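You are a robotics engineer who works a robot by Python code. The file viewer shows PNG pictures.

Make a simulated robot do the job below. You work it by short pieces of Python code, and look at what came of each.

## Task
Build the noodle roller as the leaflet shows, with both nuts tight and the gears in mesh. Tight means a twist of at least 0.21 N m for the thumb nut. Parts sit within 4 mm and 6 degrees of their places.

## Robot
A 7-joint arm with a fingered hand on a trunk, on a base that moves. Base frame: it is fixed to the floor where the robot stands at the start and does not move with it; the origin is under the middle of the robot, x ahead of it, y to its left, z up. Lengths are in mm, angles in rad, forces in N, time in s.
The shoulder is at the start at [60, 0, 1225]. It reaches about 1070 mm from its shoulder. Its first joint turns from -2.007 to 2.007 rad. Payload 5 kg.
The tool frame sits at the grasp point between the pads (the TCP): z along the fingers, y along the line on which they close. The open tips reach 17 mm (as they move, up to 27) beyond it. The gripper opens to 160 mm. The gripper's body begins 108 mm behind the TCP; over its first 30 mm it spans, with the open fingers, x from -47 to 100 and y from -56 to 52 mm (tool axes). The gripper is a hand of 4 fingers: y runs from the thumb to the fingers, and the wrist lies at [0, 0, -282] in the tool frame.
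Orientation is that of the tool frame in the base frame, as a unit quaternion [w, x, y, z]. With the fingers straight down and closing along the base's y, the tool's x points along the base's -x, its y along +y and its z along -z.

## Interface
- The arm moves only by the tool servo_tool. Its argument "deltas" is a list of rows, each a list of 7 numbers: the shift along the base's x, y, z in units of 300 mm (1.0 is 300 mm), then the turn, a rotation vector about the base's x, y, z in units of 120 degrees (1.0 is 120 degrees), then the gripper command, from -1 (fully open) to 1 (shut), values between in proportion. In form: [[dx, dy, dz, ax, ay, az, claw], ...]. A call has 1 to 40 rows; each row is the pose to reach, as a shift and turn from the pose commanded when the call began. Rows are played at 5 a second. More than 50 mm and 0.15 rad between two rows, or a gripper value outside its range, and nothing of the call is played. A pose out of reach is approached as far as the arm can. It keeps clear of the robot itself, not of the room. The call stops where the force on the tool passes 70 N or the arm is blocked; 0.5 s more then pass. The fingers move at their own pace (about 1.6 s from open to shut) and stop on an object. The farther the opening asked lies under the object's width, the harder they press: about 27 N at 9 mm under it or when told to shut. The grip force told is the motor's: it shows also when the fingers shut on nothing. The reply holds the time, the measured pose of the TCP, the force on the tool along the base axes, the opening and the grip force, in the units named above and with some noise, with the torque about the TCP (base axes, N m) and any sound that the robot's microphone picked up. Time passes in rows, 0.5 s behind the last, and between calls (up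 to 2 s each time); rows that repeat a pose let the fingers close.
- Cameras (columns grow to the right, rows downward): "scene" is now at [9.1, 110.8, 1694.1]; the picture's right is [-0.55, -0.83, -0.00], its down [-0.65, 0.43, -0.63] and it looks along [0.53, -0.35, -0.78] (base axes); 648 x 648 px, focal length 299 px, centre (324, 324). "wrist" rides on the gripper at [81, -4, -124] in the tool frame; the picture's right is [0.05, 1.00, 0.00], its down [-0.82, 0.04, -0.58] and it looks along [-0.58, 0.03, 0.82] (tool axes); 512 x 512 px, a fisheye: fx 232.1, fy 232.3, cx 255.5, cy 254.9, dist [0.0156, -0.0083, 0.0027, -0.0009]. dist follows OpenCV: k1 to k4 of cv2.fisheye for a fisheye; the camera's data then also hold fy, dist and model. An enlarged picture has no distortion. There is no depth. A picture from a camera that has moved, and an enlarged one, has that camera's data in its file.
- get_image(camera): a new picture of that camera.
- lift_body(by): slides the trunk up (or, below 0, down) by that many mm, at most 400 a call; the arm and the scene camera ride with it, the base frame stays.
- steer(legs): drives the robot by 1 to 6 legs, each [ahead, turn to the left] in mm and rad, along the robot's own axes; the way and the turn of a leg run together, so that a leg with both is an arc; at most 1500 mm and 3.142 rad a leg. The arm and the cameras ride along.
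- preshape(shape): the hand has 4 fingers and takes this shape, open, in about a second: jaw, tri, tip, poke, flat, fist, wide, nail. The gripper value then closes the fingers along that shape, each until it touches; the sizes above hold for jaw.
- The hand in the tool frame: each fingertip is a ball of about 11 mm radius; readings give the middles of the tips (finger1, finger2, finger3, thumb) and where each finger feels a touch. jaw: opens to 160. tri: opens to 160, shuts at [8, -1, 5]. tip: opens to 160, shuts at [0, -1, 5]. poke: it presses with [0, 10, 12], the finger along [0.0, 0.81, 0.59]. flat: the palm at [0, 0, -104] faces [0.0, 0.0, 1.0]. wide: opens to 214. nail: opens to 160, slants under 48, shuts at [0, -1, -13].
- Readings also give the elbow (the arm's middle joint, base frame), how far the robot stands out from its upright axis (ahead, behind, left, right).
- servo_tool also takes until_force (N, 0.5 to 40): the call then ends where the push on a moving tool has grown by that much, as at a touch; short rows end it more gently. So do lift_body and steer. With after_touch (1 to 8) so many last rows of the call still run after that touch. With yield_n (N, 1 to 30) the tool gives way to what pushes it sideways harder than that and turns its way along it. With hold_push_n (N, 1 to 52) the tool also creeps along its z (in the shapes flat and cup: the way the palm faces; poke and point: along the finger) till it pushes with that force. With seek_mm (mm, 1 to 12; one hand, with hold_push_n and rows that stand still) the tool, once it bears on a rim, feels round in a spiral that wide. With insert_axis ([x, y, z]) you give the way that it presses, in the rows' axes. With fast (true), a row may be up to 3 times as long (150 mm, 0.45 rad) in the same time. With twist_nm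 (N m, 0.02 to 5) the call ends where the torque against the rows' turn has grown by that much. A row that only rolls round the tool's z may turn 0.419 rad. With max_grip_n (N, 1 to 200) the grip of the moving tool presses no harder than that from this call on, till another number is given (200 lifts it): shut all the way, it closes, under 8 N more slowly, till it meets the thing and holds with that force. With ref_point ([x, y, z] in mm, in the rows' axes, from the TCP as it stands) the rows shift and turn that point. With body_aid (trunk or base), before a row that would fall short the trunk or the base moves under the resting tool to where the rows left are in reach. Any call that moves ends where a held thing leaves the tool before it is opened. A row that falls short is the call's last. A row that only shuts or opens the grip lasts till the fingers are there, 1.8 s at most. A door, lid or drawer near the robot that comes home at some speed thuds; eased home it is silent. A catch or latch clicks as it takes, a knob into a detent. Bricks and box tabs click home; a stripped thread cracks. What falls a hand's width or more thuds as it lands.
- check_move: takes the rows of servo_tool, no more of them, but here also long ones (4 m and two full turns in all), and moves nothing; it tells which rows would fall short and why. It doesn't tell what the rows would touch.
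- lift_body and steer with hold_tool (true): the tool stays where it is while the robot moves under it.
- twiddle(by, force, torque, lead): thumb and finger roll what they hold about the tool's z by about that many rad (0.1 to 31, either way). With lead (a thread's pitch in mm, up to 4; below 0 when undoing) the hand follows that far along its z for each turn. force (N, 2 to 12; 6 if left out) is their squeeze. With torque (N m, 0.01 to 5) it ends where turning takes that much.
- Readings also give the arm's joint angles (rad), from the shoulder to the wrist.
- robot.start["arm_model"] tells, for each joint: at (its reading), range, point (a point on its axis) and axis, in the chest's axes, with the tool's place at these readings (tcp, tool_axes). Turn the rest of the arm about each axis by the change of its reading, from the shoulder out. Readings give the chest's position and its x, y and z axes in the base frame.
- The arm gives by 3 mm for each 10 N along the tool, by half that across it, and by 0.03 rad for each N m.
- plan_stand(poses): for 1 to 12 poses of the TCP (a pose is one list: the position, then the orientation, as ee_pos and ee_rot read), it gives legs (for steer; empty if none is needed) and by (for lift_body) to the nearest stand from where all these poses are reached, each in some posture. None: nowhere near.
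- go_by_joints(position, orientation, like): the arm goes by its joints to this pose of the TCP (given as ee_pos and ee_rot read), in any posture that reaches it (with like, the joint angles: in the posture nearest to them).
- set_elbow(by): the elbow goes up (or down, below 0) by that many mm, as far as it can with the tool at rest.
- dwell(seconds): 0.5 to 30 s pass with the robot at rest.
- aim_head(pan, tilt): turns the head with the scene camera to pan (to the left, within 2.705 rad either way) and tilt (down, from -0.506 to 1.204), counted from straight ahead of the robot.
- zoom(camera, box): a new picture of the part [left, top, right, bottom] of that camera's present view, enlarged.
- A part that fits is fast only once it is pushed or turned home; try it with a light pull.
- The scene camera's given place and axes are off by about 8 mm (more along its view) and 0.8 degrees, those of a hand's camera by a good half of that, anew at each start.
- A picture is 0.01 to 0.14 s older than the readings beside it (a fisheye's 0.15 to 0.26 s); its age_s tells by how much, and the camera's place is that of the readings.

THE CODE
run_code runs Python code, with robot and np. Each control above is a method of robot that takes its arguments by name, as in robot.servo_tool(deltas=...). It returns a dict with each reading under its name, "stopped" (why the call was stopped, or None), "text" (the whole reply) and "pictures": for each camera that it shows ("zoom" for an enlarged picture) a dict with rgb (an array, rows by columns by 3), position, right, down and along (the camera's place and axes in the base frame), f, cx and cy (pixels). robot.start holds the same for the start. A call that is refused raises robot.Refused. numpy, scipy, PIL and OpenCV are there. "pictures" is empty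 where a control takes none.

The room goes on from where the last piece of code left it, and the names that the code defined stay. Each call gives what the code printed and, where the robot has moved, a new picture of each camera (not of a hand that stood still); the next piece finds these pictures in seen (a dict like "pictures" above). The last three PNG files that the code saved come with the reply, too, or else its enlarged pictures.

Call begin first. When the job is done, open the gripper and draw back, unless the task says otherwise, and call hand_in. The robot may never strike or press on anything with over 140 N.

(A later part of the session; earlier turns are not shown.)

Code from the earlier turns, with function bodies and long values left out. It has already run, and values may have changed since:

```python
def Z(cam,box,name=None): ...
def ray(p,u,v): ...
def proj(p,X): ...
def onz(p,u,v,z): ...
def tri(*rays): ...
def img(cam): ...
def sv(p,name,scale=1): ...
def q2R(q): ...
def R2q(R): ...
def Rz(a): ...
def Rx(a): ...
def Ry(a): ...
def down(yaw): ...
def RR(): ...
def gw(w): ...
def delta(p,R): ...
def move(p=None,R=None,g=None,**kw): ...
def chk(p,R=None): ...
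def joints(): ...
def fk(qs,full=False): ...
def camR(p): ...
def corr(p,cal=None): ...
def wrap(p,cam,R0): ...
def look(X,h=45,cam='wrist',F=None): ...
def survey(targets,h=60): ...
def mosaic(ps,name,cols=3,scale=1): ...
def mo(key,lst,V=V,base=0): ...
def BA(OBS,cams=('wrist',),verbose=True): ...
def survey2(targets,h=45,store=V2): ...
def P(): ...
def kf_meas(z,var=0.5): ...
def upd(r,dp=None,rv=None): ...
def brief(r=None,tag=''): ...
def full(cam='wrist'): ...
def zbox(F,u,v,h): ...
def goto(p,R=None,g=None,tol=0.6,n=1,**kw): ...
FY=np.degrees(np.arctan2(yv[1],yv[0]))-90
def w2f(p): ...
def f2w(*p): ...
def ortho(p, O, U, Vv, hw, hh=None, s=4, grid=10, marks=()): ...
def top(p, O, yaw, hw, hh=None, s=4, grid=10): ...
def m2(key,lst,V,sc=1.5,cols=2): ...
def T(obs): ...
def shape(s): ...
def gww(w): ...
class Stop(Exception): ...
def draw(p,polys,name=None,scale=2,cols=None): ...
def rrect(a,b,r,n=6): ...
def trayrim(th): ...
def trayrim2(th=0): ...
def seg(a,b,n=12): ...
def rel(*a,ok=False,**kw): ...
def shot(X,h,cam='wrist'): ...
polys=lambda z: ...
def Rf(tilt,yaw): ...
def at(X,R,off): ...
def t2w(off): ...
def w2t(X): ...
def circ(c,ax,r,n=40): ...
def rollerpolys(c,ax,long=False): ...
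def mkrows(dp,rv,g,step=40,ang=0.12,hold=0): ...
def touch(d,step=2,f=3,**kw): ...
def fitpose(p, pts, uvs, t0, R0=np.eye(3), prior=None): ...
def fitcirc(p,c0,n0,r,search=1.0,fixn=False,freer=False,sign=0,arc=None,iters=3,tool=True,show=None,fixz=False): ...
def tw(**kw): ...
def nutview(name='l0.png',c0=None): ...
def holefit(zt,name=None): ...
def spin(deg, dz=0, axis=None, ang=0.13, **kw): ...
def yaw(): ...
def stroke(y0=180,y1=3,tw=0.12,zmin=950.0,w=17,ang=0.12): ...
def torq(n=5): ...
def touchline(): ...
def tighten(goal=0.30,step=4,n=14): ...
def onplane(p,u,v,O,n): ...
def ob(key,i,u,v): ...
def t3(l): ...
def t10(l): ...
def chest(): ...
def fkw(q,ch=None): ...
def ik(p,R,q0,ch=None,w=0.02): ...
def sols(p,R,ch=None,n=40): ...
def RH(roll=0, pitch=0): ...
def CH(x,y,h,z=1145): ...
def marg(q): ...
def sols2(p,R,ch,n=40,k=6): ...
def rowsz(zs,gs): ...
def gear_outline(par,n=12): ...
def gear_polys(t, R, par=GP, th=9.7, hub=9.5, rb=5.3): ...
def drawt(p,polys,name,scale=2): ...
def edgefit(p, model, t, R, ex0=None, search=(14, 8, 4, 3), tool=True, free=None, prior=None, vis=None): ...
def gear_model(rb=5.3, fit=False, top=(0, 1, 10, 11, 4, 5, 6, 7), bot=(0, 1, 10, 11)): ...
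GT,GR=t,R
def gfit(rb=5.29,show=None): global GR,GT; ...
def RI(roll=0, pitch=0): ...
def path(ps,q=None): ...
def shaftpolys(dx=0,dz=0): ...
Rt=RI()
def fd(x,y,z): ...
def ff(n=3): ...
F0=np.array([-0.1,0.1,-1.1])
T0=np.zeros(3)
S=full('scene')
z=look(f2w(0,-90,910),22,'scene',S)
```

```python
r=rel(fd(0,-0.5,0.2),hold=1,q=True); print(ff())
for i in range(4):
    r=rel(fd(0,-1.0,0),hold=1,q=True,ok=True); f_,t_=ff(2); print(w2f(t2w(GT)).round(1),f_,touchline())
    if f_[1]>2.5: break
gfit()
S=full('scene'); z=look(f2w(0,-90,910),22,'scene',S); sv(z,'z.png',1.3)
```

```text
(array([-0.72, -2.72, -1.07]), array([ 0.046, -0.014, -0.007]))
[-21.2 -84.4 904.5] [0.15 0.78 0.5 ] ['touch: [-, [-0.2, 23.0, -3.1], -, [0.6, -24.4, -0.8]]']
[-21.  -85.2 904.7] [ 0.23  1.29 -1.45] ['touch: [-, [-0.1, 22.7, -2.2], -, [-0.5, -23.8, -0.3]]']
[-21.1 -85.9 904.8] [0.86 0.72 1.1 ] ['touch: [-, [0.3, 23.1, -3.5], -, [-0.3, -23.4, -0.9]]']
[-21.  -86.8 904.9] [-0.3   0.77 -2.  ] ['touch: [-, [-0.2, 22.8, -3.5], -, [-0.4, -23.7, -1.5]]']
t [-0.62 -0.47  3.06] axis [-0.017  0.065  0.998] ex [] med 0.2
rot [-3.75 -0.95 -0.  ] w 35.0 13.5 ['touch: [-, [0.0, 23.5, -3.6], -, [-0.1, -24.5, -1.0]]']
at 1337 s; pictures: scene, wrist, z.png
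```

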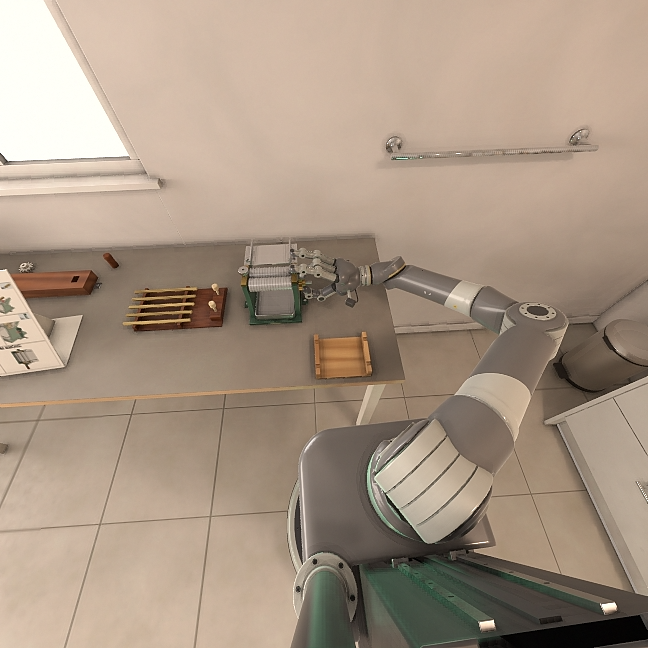

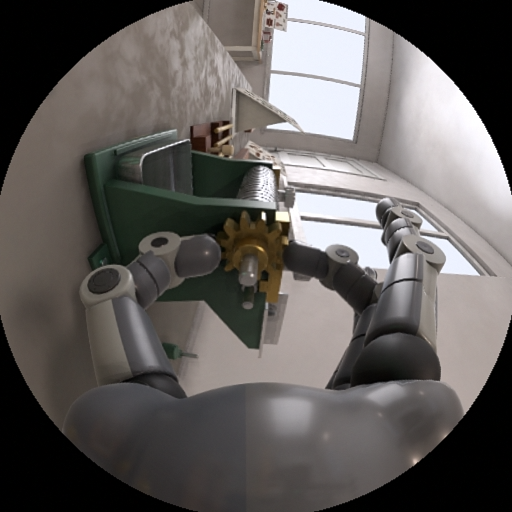

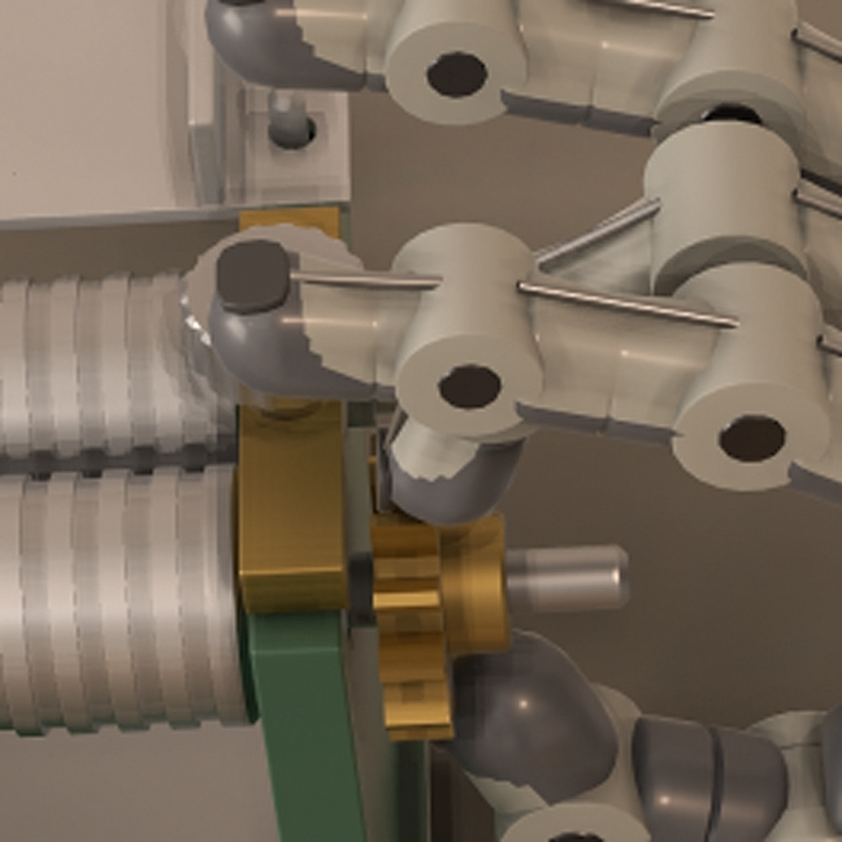

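```python
r=rel(fd(0,2.4,0),step=1,hold=1); print(ff(2))
S=full('scene'); z1=look(f2w(0,-90,910),22,'scene',S)
r=rel(g=gw(52),hold=5,ok=True); print(r['fingertips'])
r=touch(fd(0,-20,0),step=4,f=4)
r=rel(fd(0,-50,0),step=15)
S=full('scene'); z2=look(f2w(0,-90,910),22,'scene',S); z3=look(f2w(0,0,910),40,'scene',S)
mosaic([z1,z2],'z.png',2); sv(z3,'z3.png',1.3)
r=goto(at(f2w(45,-160,905),Rt,GT),Rt,step=20,n=0)
pB=shot(f2w(-10,-95,905),55); sv(pB,'b.png',1.5)
```

```text
t 1338.4 p [ 568.5 -803.5  904.9] q [0.041, 0.044, 0.728, 0.683] F [-1.5, -2.4, -0.2] T [0.04, 0.02, 0.05] w 35.2 gf 12.9 | stop: None | touch: [-, [-0.3, 22.8, -3.0], -, [-0.1, -23.9, -0.4]]
(array([-1.48, -1.76,  1.  ]), array([0.019, 0.008, 0.005]))
 t 1341.4 p [ 568.6 -803.3  904.8] q [0.041, 0.044, 0.729, 0.682] F [-1.1, -0.9, 0.3] T [0.05, 0.06, -0.03] w 51.6 gf 0.1 | stop: None | mean force: [-0.29, -0.59, -0.23]
[[29.7, 125.3, -15.5], [0.9, 37.3, -9.3], [-29.7, 124.6, -15.0], [0.9, -37.5, -10.4]]
 t 1342.8 p [ 565.8 -822.9  904.9] q [0.042, 0.044, 0.728, 0.682] F [0.0, -0.1, 0.3] T [0.0, 0.04, 0.01] w 51.6 gf 0.1 | stop: None | 
 t 1344.2 p [ 559.4 -872.   904.1] q [0.04, 0.043, 0.728, 0.683] F [0.5, -0.7, 0.5] T [0.01, 0.02, -0.02] w 51.6 gf 0.0 | stop: None | 
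 t 1345.9 p [ 623.6 -887.4  906.7] q [0.04, 0.044, 0.728, 0.683] F [0.5, -1.1, -0.5] T [0.0, 0.01, 0.0] w 51.6 gf 0.0 | stop: None |
at 1346 s; pictures: scene, wrist, z.png, z3.png, b.png
```

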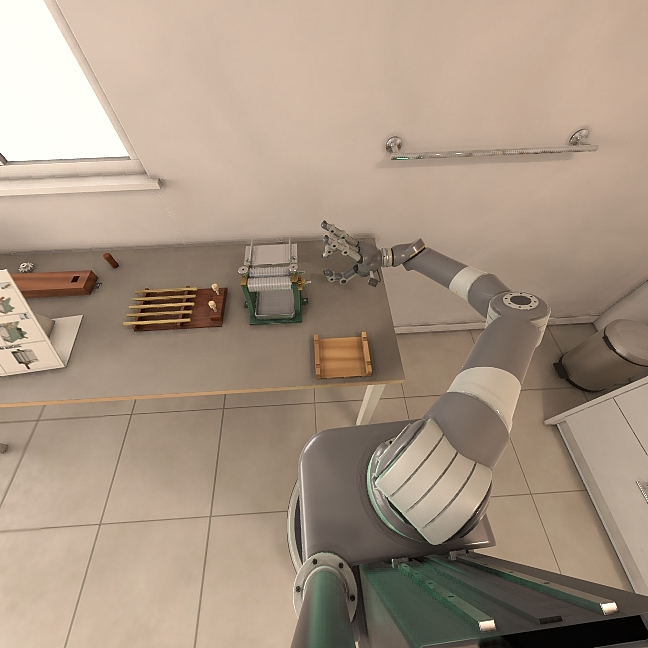

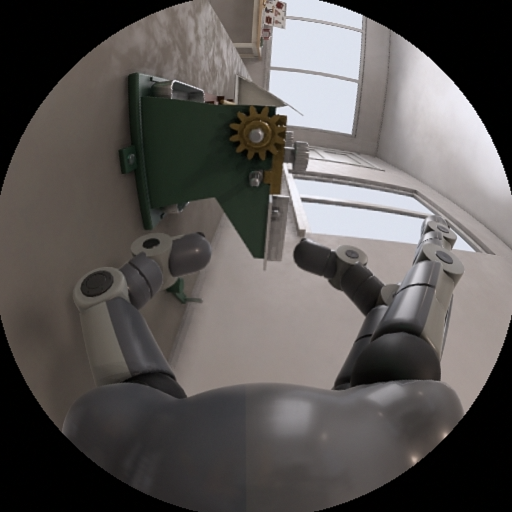

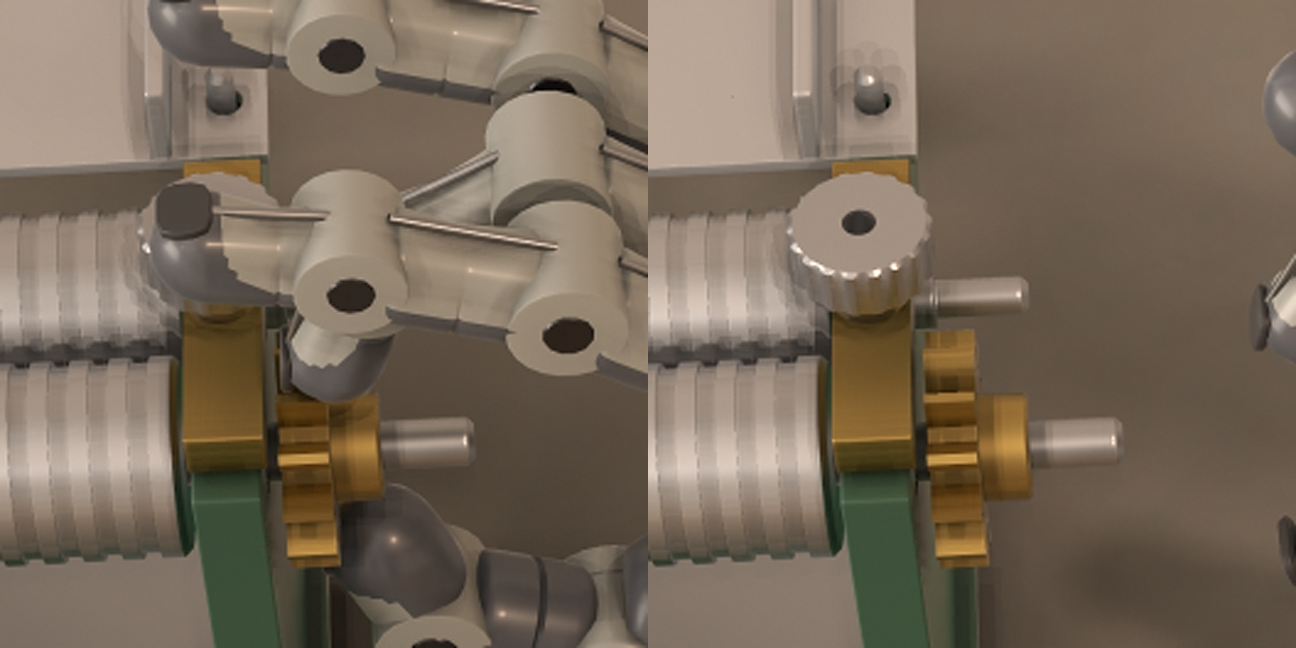

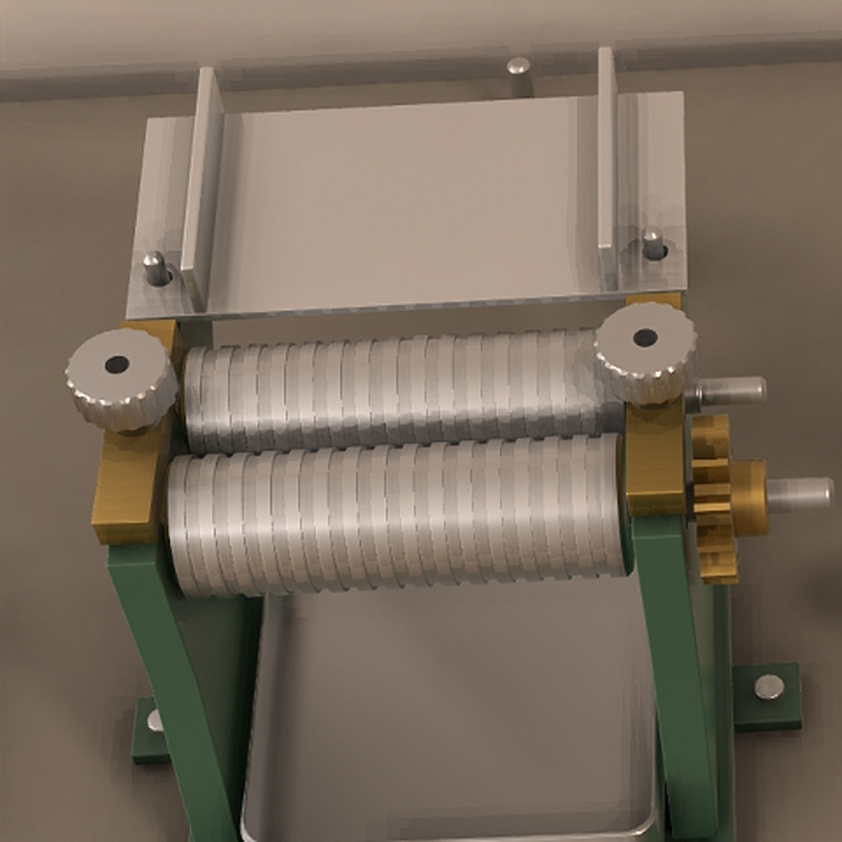

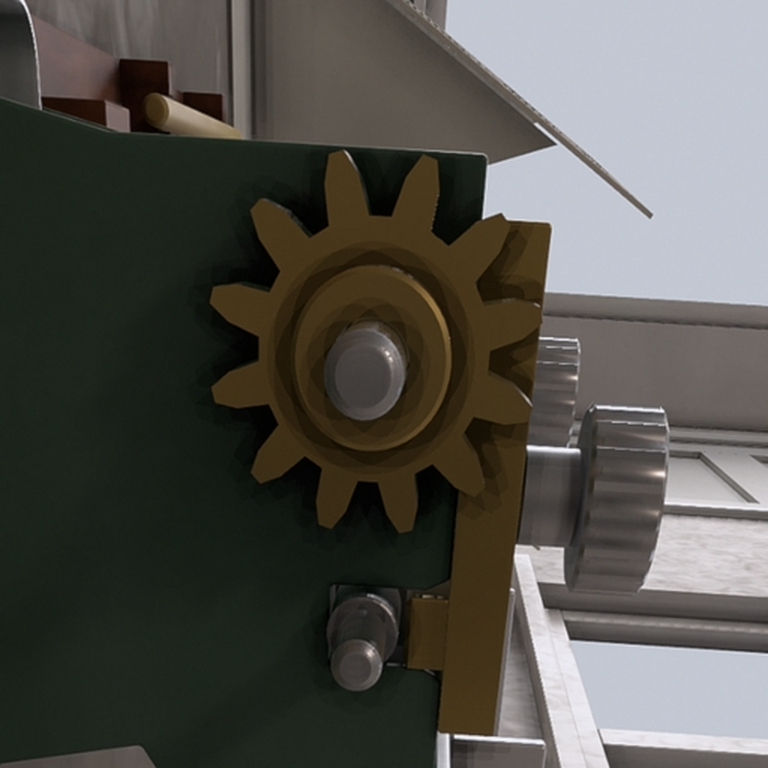

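```python
r=move(f2w(0,-210,930),RH(0,4),step=35,q=True)
r=move(f2w(-20,-210,990),RH(0,45),step=35,q=True); joints()
r=move(f2w(-40,-220,1040),down(FY),step=35); joints()
r=upd(robot.set_elbow(by=150)); joints()
r=move((720,-860,1040),down(FY),step=40); joints()
pC=shot([820,-790,795],45); sv(pC,'c.png',1.5)
```

```text
J [1.033, 1.011, 1.127, 1.684, -0.415, 1.136, -1.916] elbow [170.1, -1202.0, 1333.0] trunk [-753.0, 237.0] xy [-65.8, -909.7, -0.081] out [672.0, 302.0, 345.0, 357.0]
 t 1351.8 p [ 533.3 -932.8 1040.6] q [0.0, 0.063, 0.998, 0.001] F [-0.7, -0.2, 1.0] T [0.0, 0.01, 0.01] w 51.6 gf 0.1 | stop: None | 
J [0.604, 0.532, 0.871, 1.712, -0.815, 1.309, -1.496] elbow [178.3, -1029.3, 1465.4] trunk [-753.0, 237.0] xy [-65.8, -909.8, -0.081] out [656.0, 302.0, 345.0, 345.0]
J [0.37, 0.44, 0.541, 1.71, -0.599, 1.25, -1.627] elbow [177.0, -982.5, 1480.5] trunk [-753.0, 237.0] xy [-65.8, -909.8, -0.081] out [657.0, 302.0, 345.0, 345.0]
 t 1354.9 p [ 720.9 -861.6 1039.6] q [0.001, 0.066, 0.998, 0.001] F [0.2, 0.3, 0.1] T [-0.02, 0.02, 0.02] w 51.6 gf 0.0 | stop: None | 
J [-0.005, 0.969, 0.405, 0.773, -0.869, 1.737, -1.772] elbow [327.9, -924.5, 1333.6] trunk [-753.0, 237.0] xy [-65.9, -909.7, -0.081] out [837.0, 302.0, 345.0, 345.0]
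at 1355 s; pictures: scene, wrist, c.png
```

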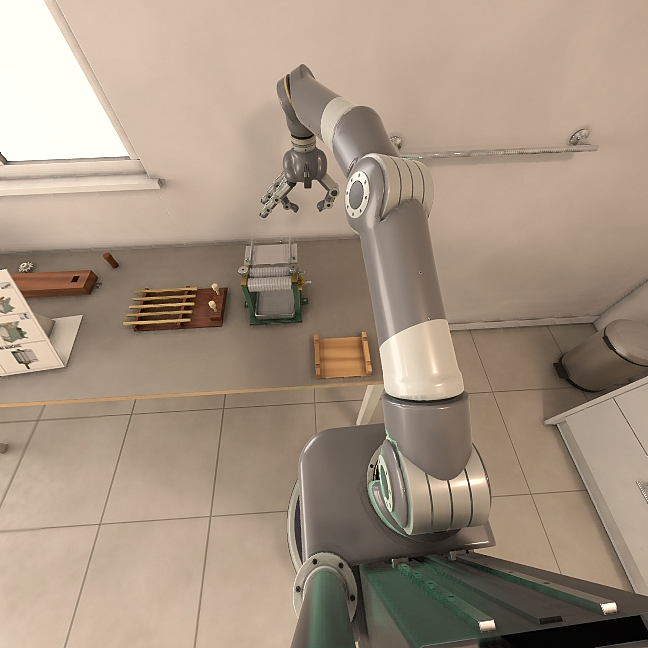

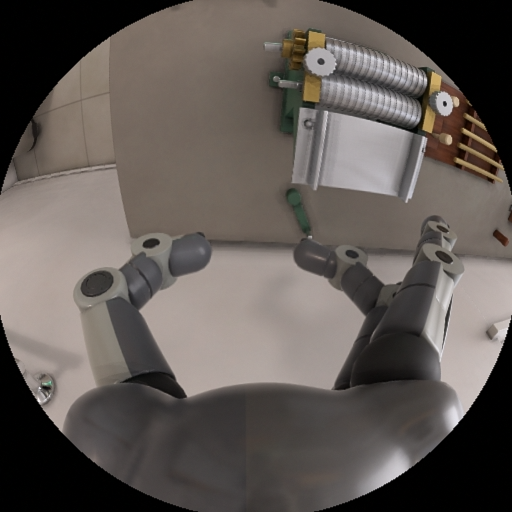

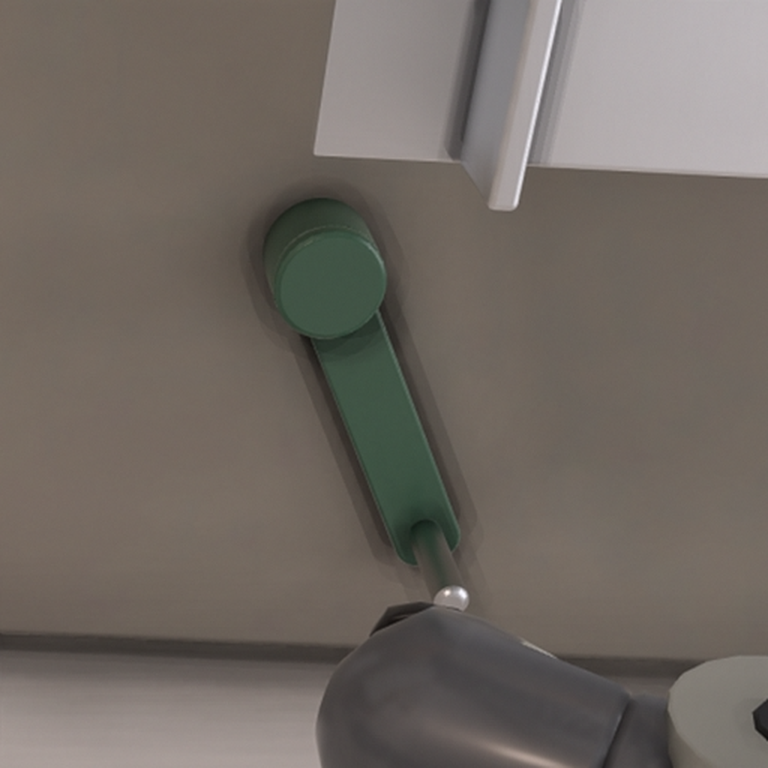

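```python
SC0=full('scene')
r=move((400,-945,1080),down(FY),step=45); joints()
r=upd(robot.lift_body(by=80)); joints(); print(P())
r=robot.steer(legs=[[0,1.6]]); upd(r); brief(r); joints()
S=full('scene'); sv(S,'s.png',1.5)
```

```text
t 1358.1 p [ 399.6 -944.5 1082.3] q [0.001, 0.067, 0.998, 0.0] F [-0.8, 0.3, 0.1] T [-0.01, -0.02, 0.0] w 51.6 gf 0.0 | stop: None | 
J [0.485, 0.031, 0.511, 2.077, -0.354, 1.216, -1.822] elbow [39.9, -925.2, 1525.9] trunk [-753.0, 237.0] xy [-65.8, -909.7, -0.081] out [525.0, 302.0, 345.0, 345.0]
J [0.497, 0.037, 0.525, 2.075, -0.358, 1.218, -1.819] elbow [43.4, -923.9, 1609.9] trunk [-833.0, 157.0] xy [-65.8, -909.7, -0.081] out [527.0, 302.0, 345.0, 345.0]
[ 401.  -944.2 1160.3]
 t 1363.7 p [ -42.8 -442.5 1162. ] q [0.001, -0.663, 0.748, -0.001] F [-0.4, -0.1, 0.8] T [0.0, -0.03, 0.0] w 51.6 gf 0.0 | stop: None | 
J [0.496, 0.035, 0.527, 2.075, -0.361, 1.218, -1.815] elbow [-54.0, -801.1, 1609.7] trunk [-833.0, 157.0] xy [-66.8, -910.7, 1.502] out [526.0, 302.0, 345.0, 345.0]
at 1364 s; pictures: scene, wrist, s.png
```

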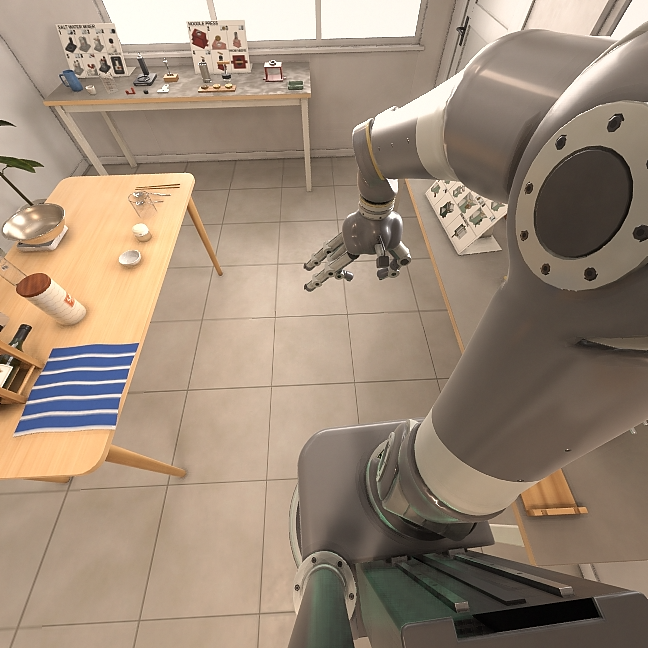

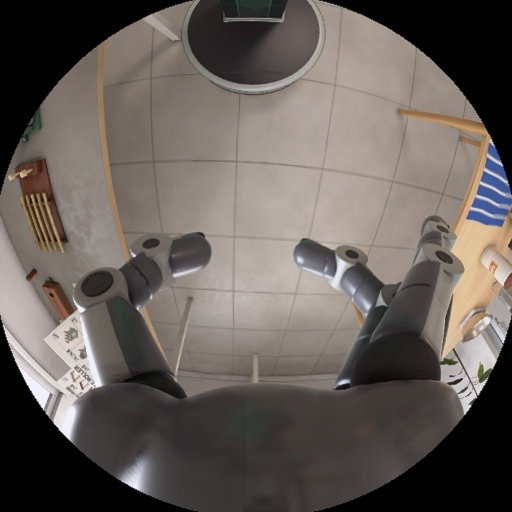

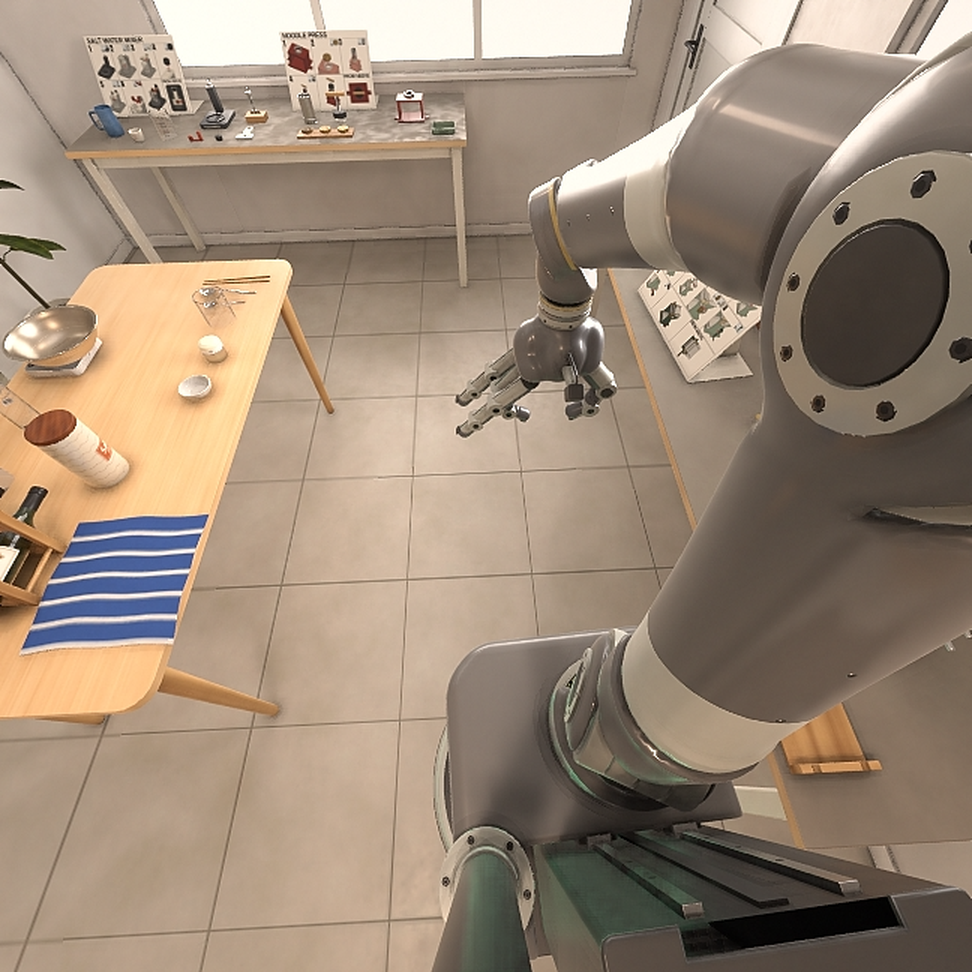

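```python
W=full('wrist'); print('leg',onz(W,190,298,0).round(0))
r=robot.steer(legs=[[1020,0],[0,-1.6]]); upd(r); brief(r); joints()
upd(robot.aim_head(pan=0.1,tilt=0.8))
S1=full('scene'); sv(S1,'s.png',1.5)
```

```text
leg [555. 778.   0.]
 t 1372.7 p [ 465.8   48.  1161.4] q [0.0, 0.069, 0.998, -0.001] F [-1.0, -0.2, 0.7] T [-0.01, -0.01, -0.02] w 51.6 gf 0.1 | stop: None | 
J [0.496, 0.037, 0.525, 2.073, -0.36, 1.218, -1.817] elbow [106.5, 66.4, 1610.9] trunk [-833.0, 157.0] xy [-3.4, 82.2, -0.088] out [527.0, 302.0, 345.0, 345.0]
at 1374 s; pictures: scene, wrist, s.png
```

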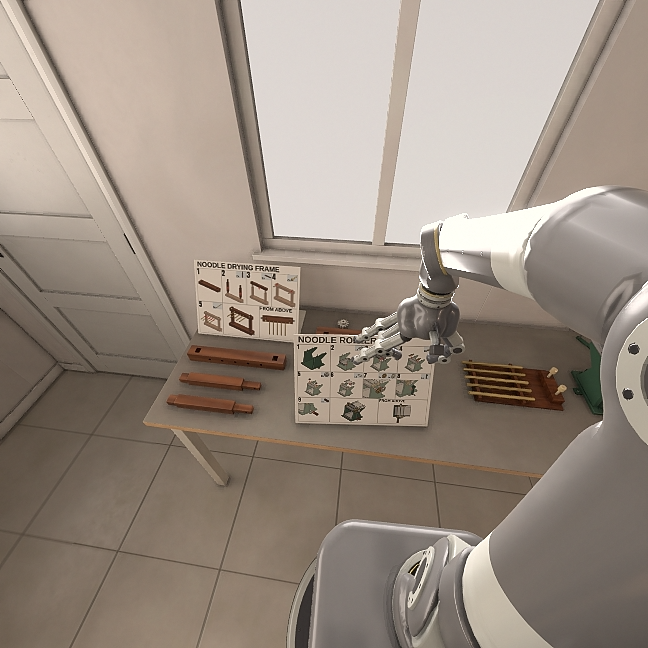

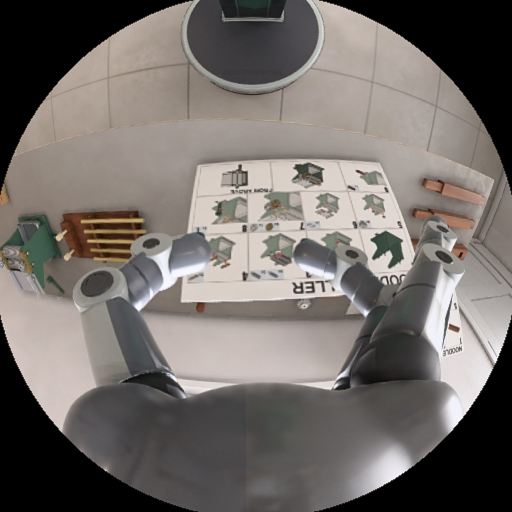

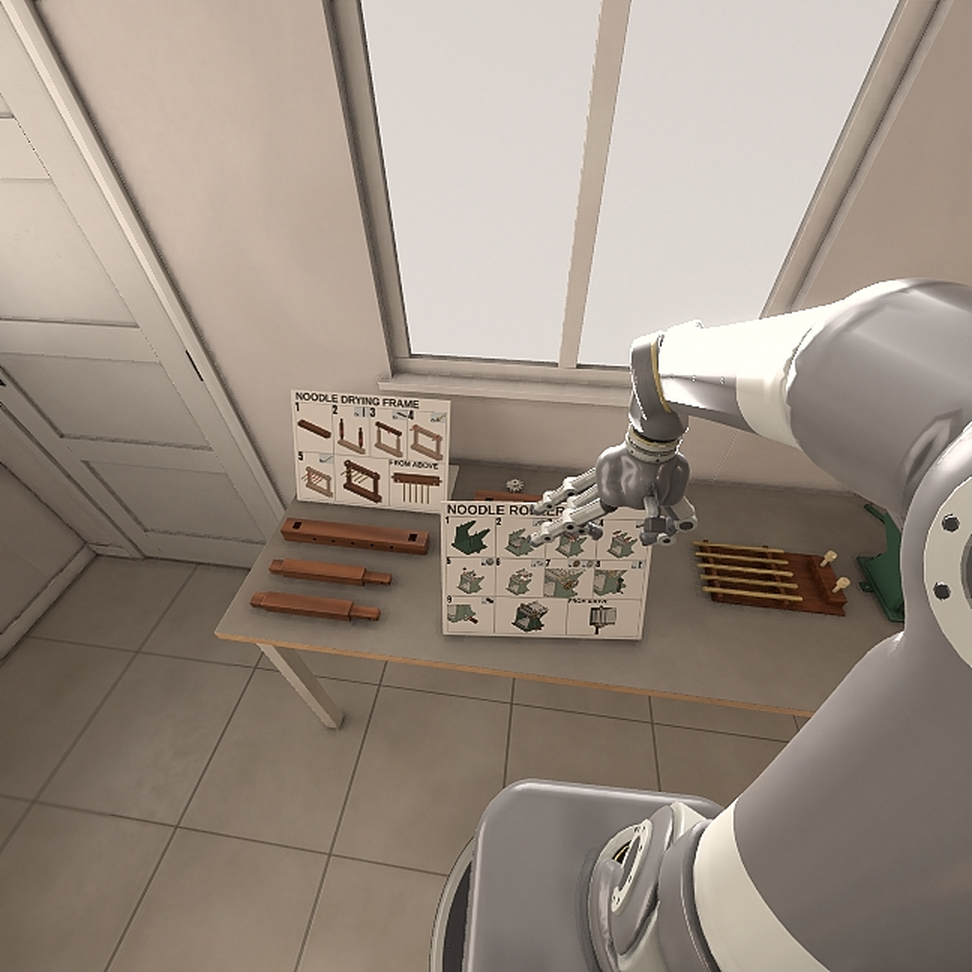

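```python
r=robot.steer(legs=[[185,0]]); upd(r); brief(r); joints()
S2=full('scene')
r=move((780,110,1160),down(FY),step=40); joints()
upd(robot.dwell(seconds=0.5)); W1=full('wrist'); sv(W1,'w.png',2)
```

```text
t 1375.8 p [ 654.1   31.8 1161.9] q [0.0, 0.068, 0.998, -0.002] F [-0.7, 0.1, -0.1] T [0.04, -0.02, 0.0] w 51.6 gf 0.0 | stop: None | 
J [0.496, 0.037, 0.525, 2.073, -0.361, 1.218, -1.817] elbow [296.9, 48.2, 1610.7] trunk [-833.0, 157.0] xy [186.1, 68.5, -0.088] out [527.0, 302.0, 345.0, 345.0]
 t 1377.4 p [ 780.   111.1 1159.1] q [-0.002, 0.064, 0.998, 0.0] F [0.3, 0.6, -0.4] T [-0.01, 0.0, 0.03] w 51.6 gf 0.1 | stop: None | 
J [0.262, 0.387, 0.56, 1.677, -0.6, 1.349, -1.553] elbow [420.1, 21.6, 1570.8] trunk [-833.0, 157.0] xy [185.9, 68.5, -0.088] out [642.0, 302.0, 345.0, 345.0]
at 1378 s; pictures: scene, wrist, w.png
```

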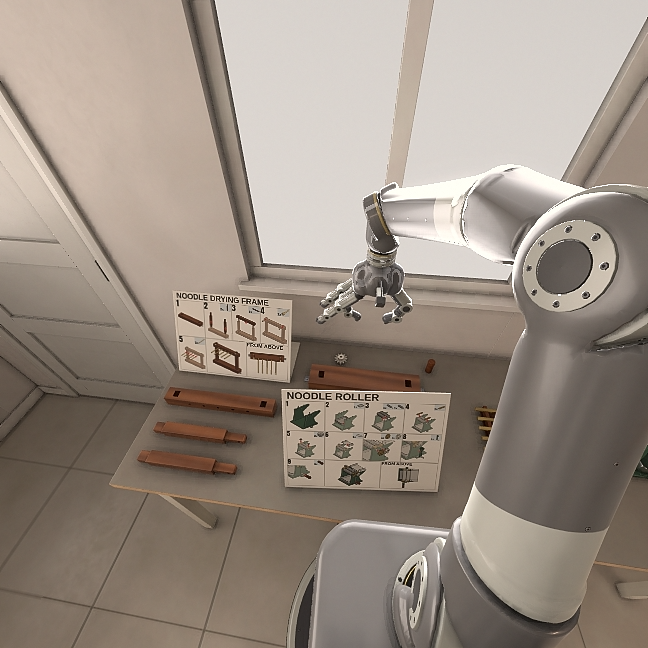

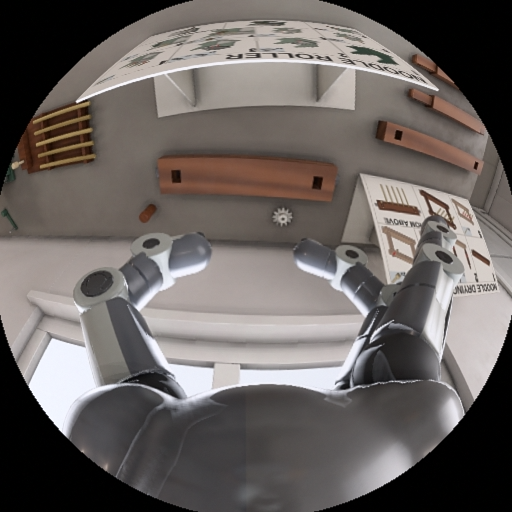

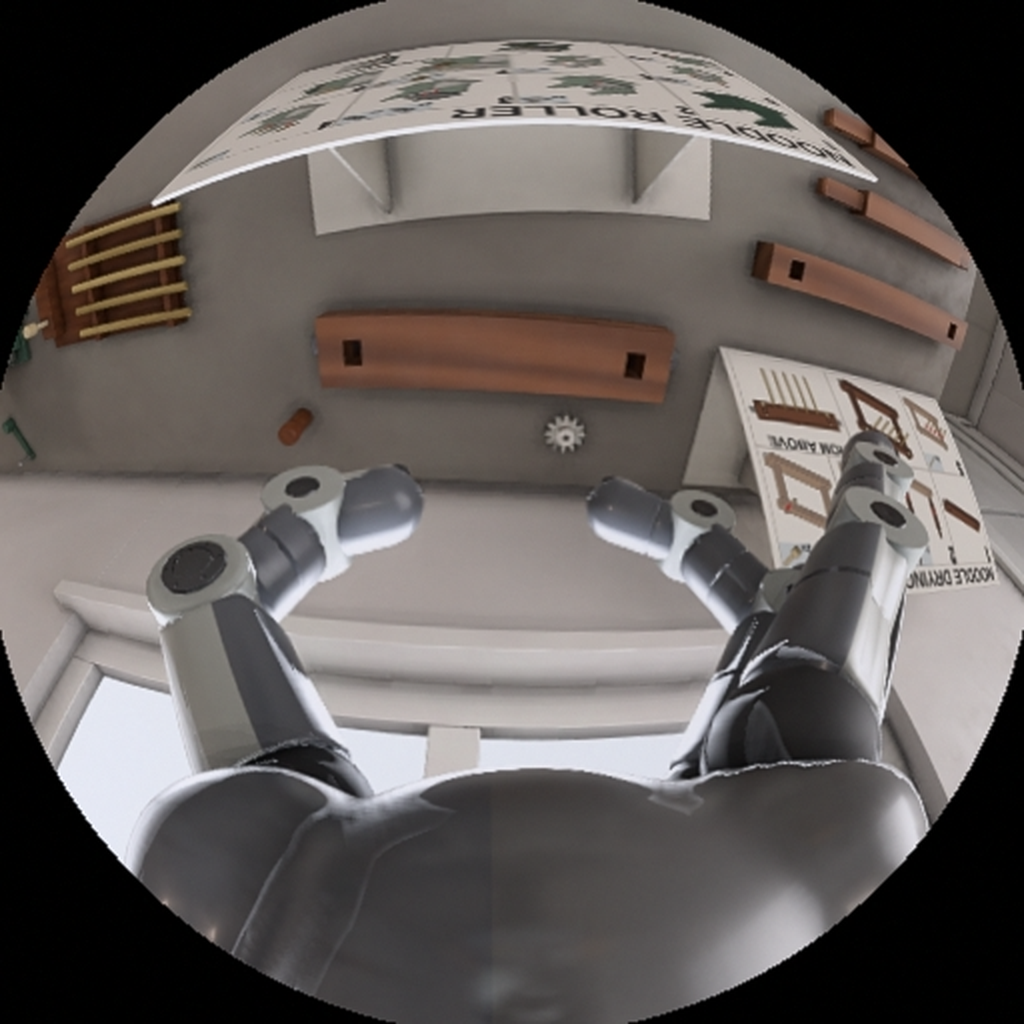

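```python
Wc=corr(W1)
for nm,u,v,z in [('gear',566,433,790),('wall',512,487,780),('wall2',300,477,780),('bar rear L',664,402,820),('bar rear R',322,387,820),('bar front L',674,330,820),('leaf2 front R',721,348,780),('leaf2 rear R',684,484,780),('leaf1 top R',153,203,1053),('leaf1 top L',878,181,1053),('leaf1 stand',710,219,780),('handle',303,416,780)]:
    print(nm,onz(Wc,u/2,v/2,z).round(0))
r=move((810,110,1010),down(FY),step=30); joints()
upd(robot.dwell(seconds=0.5)); W2=full('wrist'); sv(W2,'w.png',2)
```

```text
gear [941. 173. 790.]
wall [1019.  103.  780.]
wall2 [ 977. -182.  780.]
bar rear L [894. 281. 820.]
bar rear R [844. -96. 820.]
bar front L [811. 287. 820.]
leaf2 front R [841. 364. 780.]
leaf2 rear R [1031.  336.  780.]
leaf1 top R [ 640.  -74. 1053.]
leaf1 top L [ 651.  333. 1053.]
leaf1 stand [689. 340. 780.]
handle [ 891. -150.  780.]
 t 1379.9 p [ 809.9  110.3 1009.7] q [0.002, 0.065, 0.998, -0.003] F [0.0, -0.7, 0.1] T [0.01, -0.03, 0.02] w 51.6 gf 0.1 | stop: None | 
J [0.178, 0.641, 0.476, 1.709, -0.646, 1.028, -1.349] elbow [500.0, 11.8, 1512.9] trunk [-833.0, 157.0] xy [185.9, 68.5, -0.088] out [679.0, 302.0, 345.0, 345.0]
at 1380 s; pictures: scene, wrist, w.png
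```

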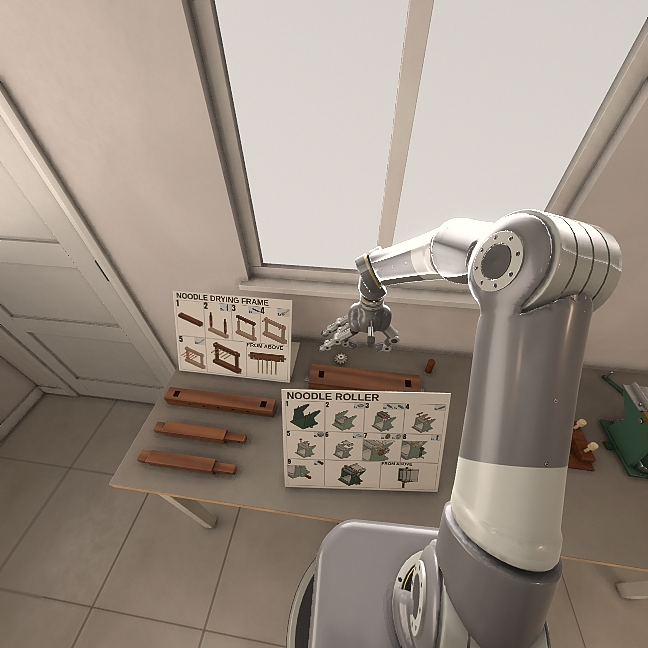

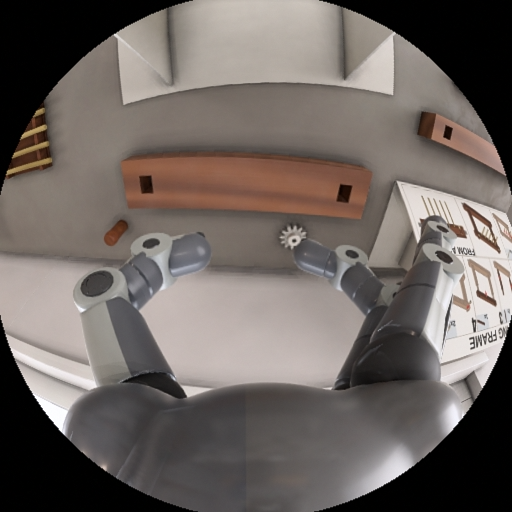

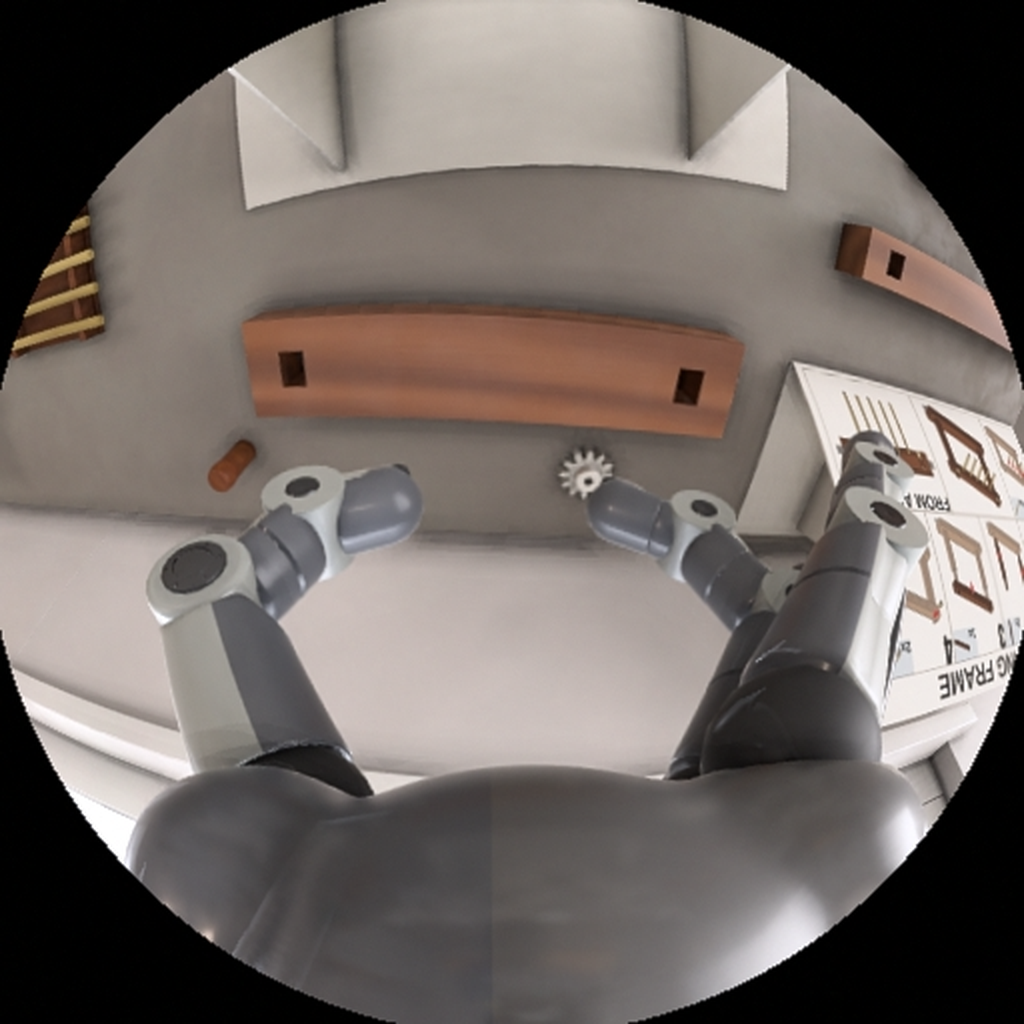

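```python
def line2(obs,yaw=-7.5):
    # a line along the wall: intersect the rays in the plane across it
    A=[];b=[]
    for p,u,v in obs:
        o,d=ray(corr(p),u,v); o=Rz(-yaw)@o; d=Rz(-yaw)@d; n=np.array([d[2],-d[0]]); n/=np.linalg.norm(n); A.append(n); b.append(n@o[[0,2]])
    return np.linalg.lstsq(np.array(A),np.array(b),rcond=None)[0]
print('sill lower front',line2([(W1,512/2,628/2),(W2,420/2,773/2)]))
print('gear (table axes)',Rz(7.5)@[941,173,790],'wall',Rz(7.5)@[1019,103,780])
print('bar corner',T([(W1,664/2,402/2),(W2,723/2,436/2)]),T([(W1,322/2,387/2),(W2,256/2,415/2)]))
print('gear',T([(W1,566/2,433/2),(W2,586/2,474/2)]))
print('sill end R',T([(W1,55/2,595/2),(SC0,162,180)]))
print('leaf2 top R', T([(S2,292,299),(S1,300,266)]))
zS=look([990,150,1080],60,'scene'); sv(zS,'z.png',1.3)
```

```text
sill lower front [ 982.364 1028.11 ]
gear (table axes) [910.369 294.345 790.   ] wall [996.838 235.125 780.   ]
bar corner (array([896.006, 283.464, 813.812]), [0.4, 0.4]) (array([842.988, -95.554, 821.823]), [0.7, 0.7])
gear (array([947.504, 173.054, 778.209]), [0.9, 0.9])
sill end R (array([ 939.03 , -420.37 , 1050.972]), [1.2, 1.2])
leaf2 top R (array([ 974.625,  341.963, 1051.361]), [0.9, 0.9])
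at 1380 s; pictures: z.png
```

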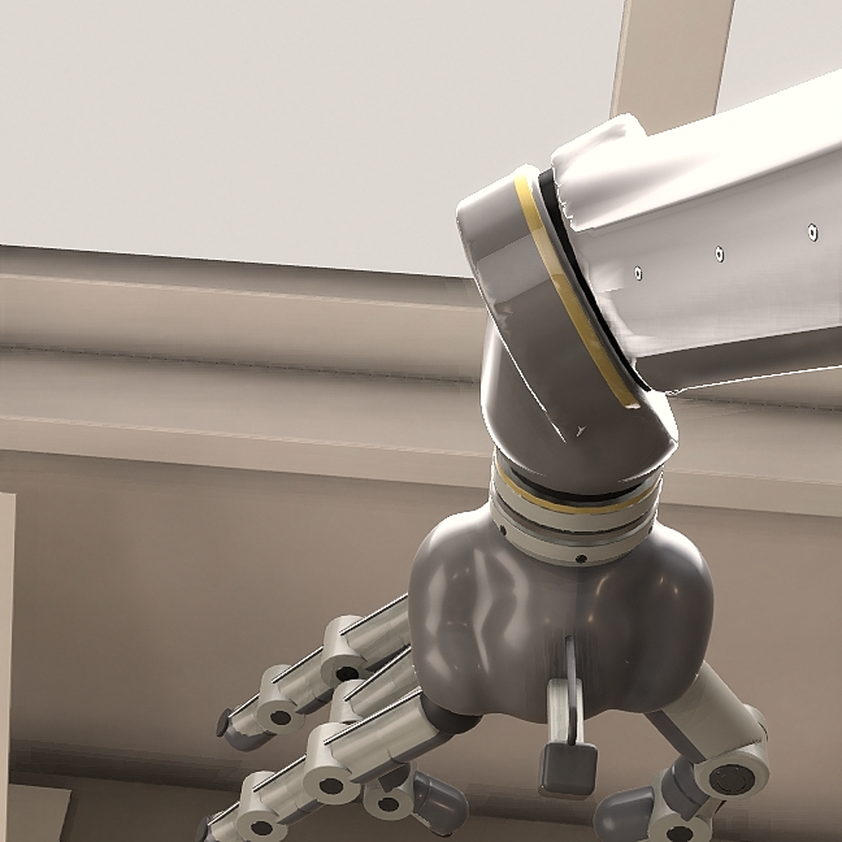

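```python
def tb(X,Y,Z): return Rz(-7.5)@np.array([X,Y,Z],float)
r=move(tb(865,285,930),down(-7.5),step=25,until_force=6); 
r=goto(tb(885,292,850),down(-7.5),step=15,n=0,until_force=6); joints()
SG=np.array([941,173,800.])
pA=shot(SG,50)
im=top(pA,[SG[0],SG[1],790],-7.5,40,40,10,10); sv(im,'top.png')
```

```text
t 1386.0 p [895.4 168.4 930.8] q [0.0, 0.066, 0.998, 0.002] F [-0.3, -0.5, -0.5] T [0.05, 0.05, 0.01] w 51.6 gf 0.1 | stop: None | 
 t 1389.9 p [915.2 173.5 849.6] q [0.0, 0.066, 0.998, 0.002] F [0.5, 0.2, -0.5] T [0.03, 0.02, 0.01] w 51.6 gf 0.0 | stop: None | 
J [-0.037, 1.133, 0.38, 1.213, -0.723, 1.025, -1.299] elbow [610.6, 53.3, 1356.9] trunk [-833.0, 157.0] xy [186.0, 68.5, -0.088] out [778.0, 302.0, 345.0, 345.0]
at 1390 s; pictures: scene, wrist, top.png
```

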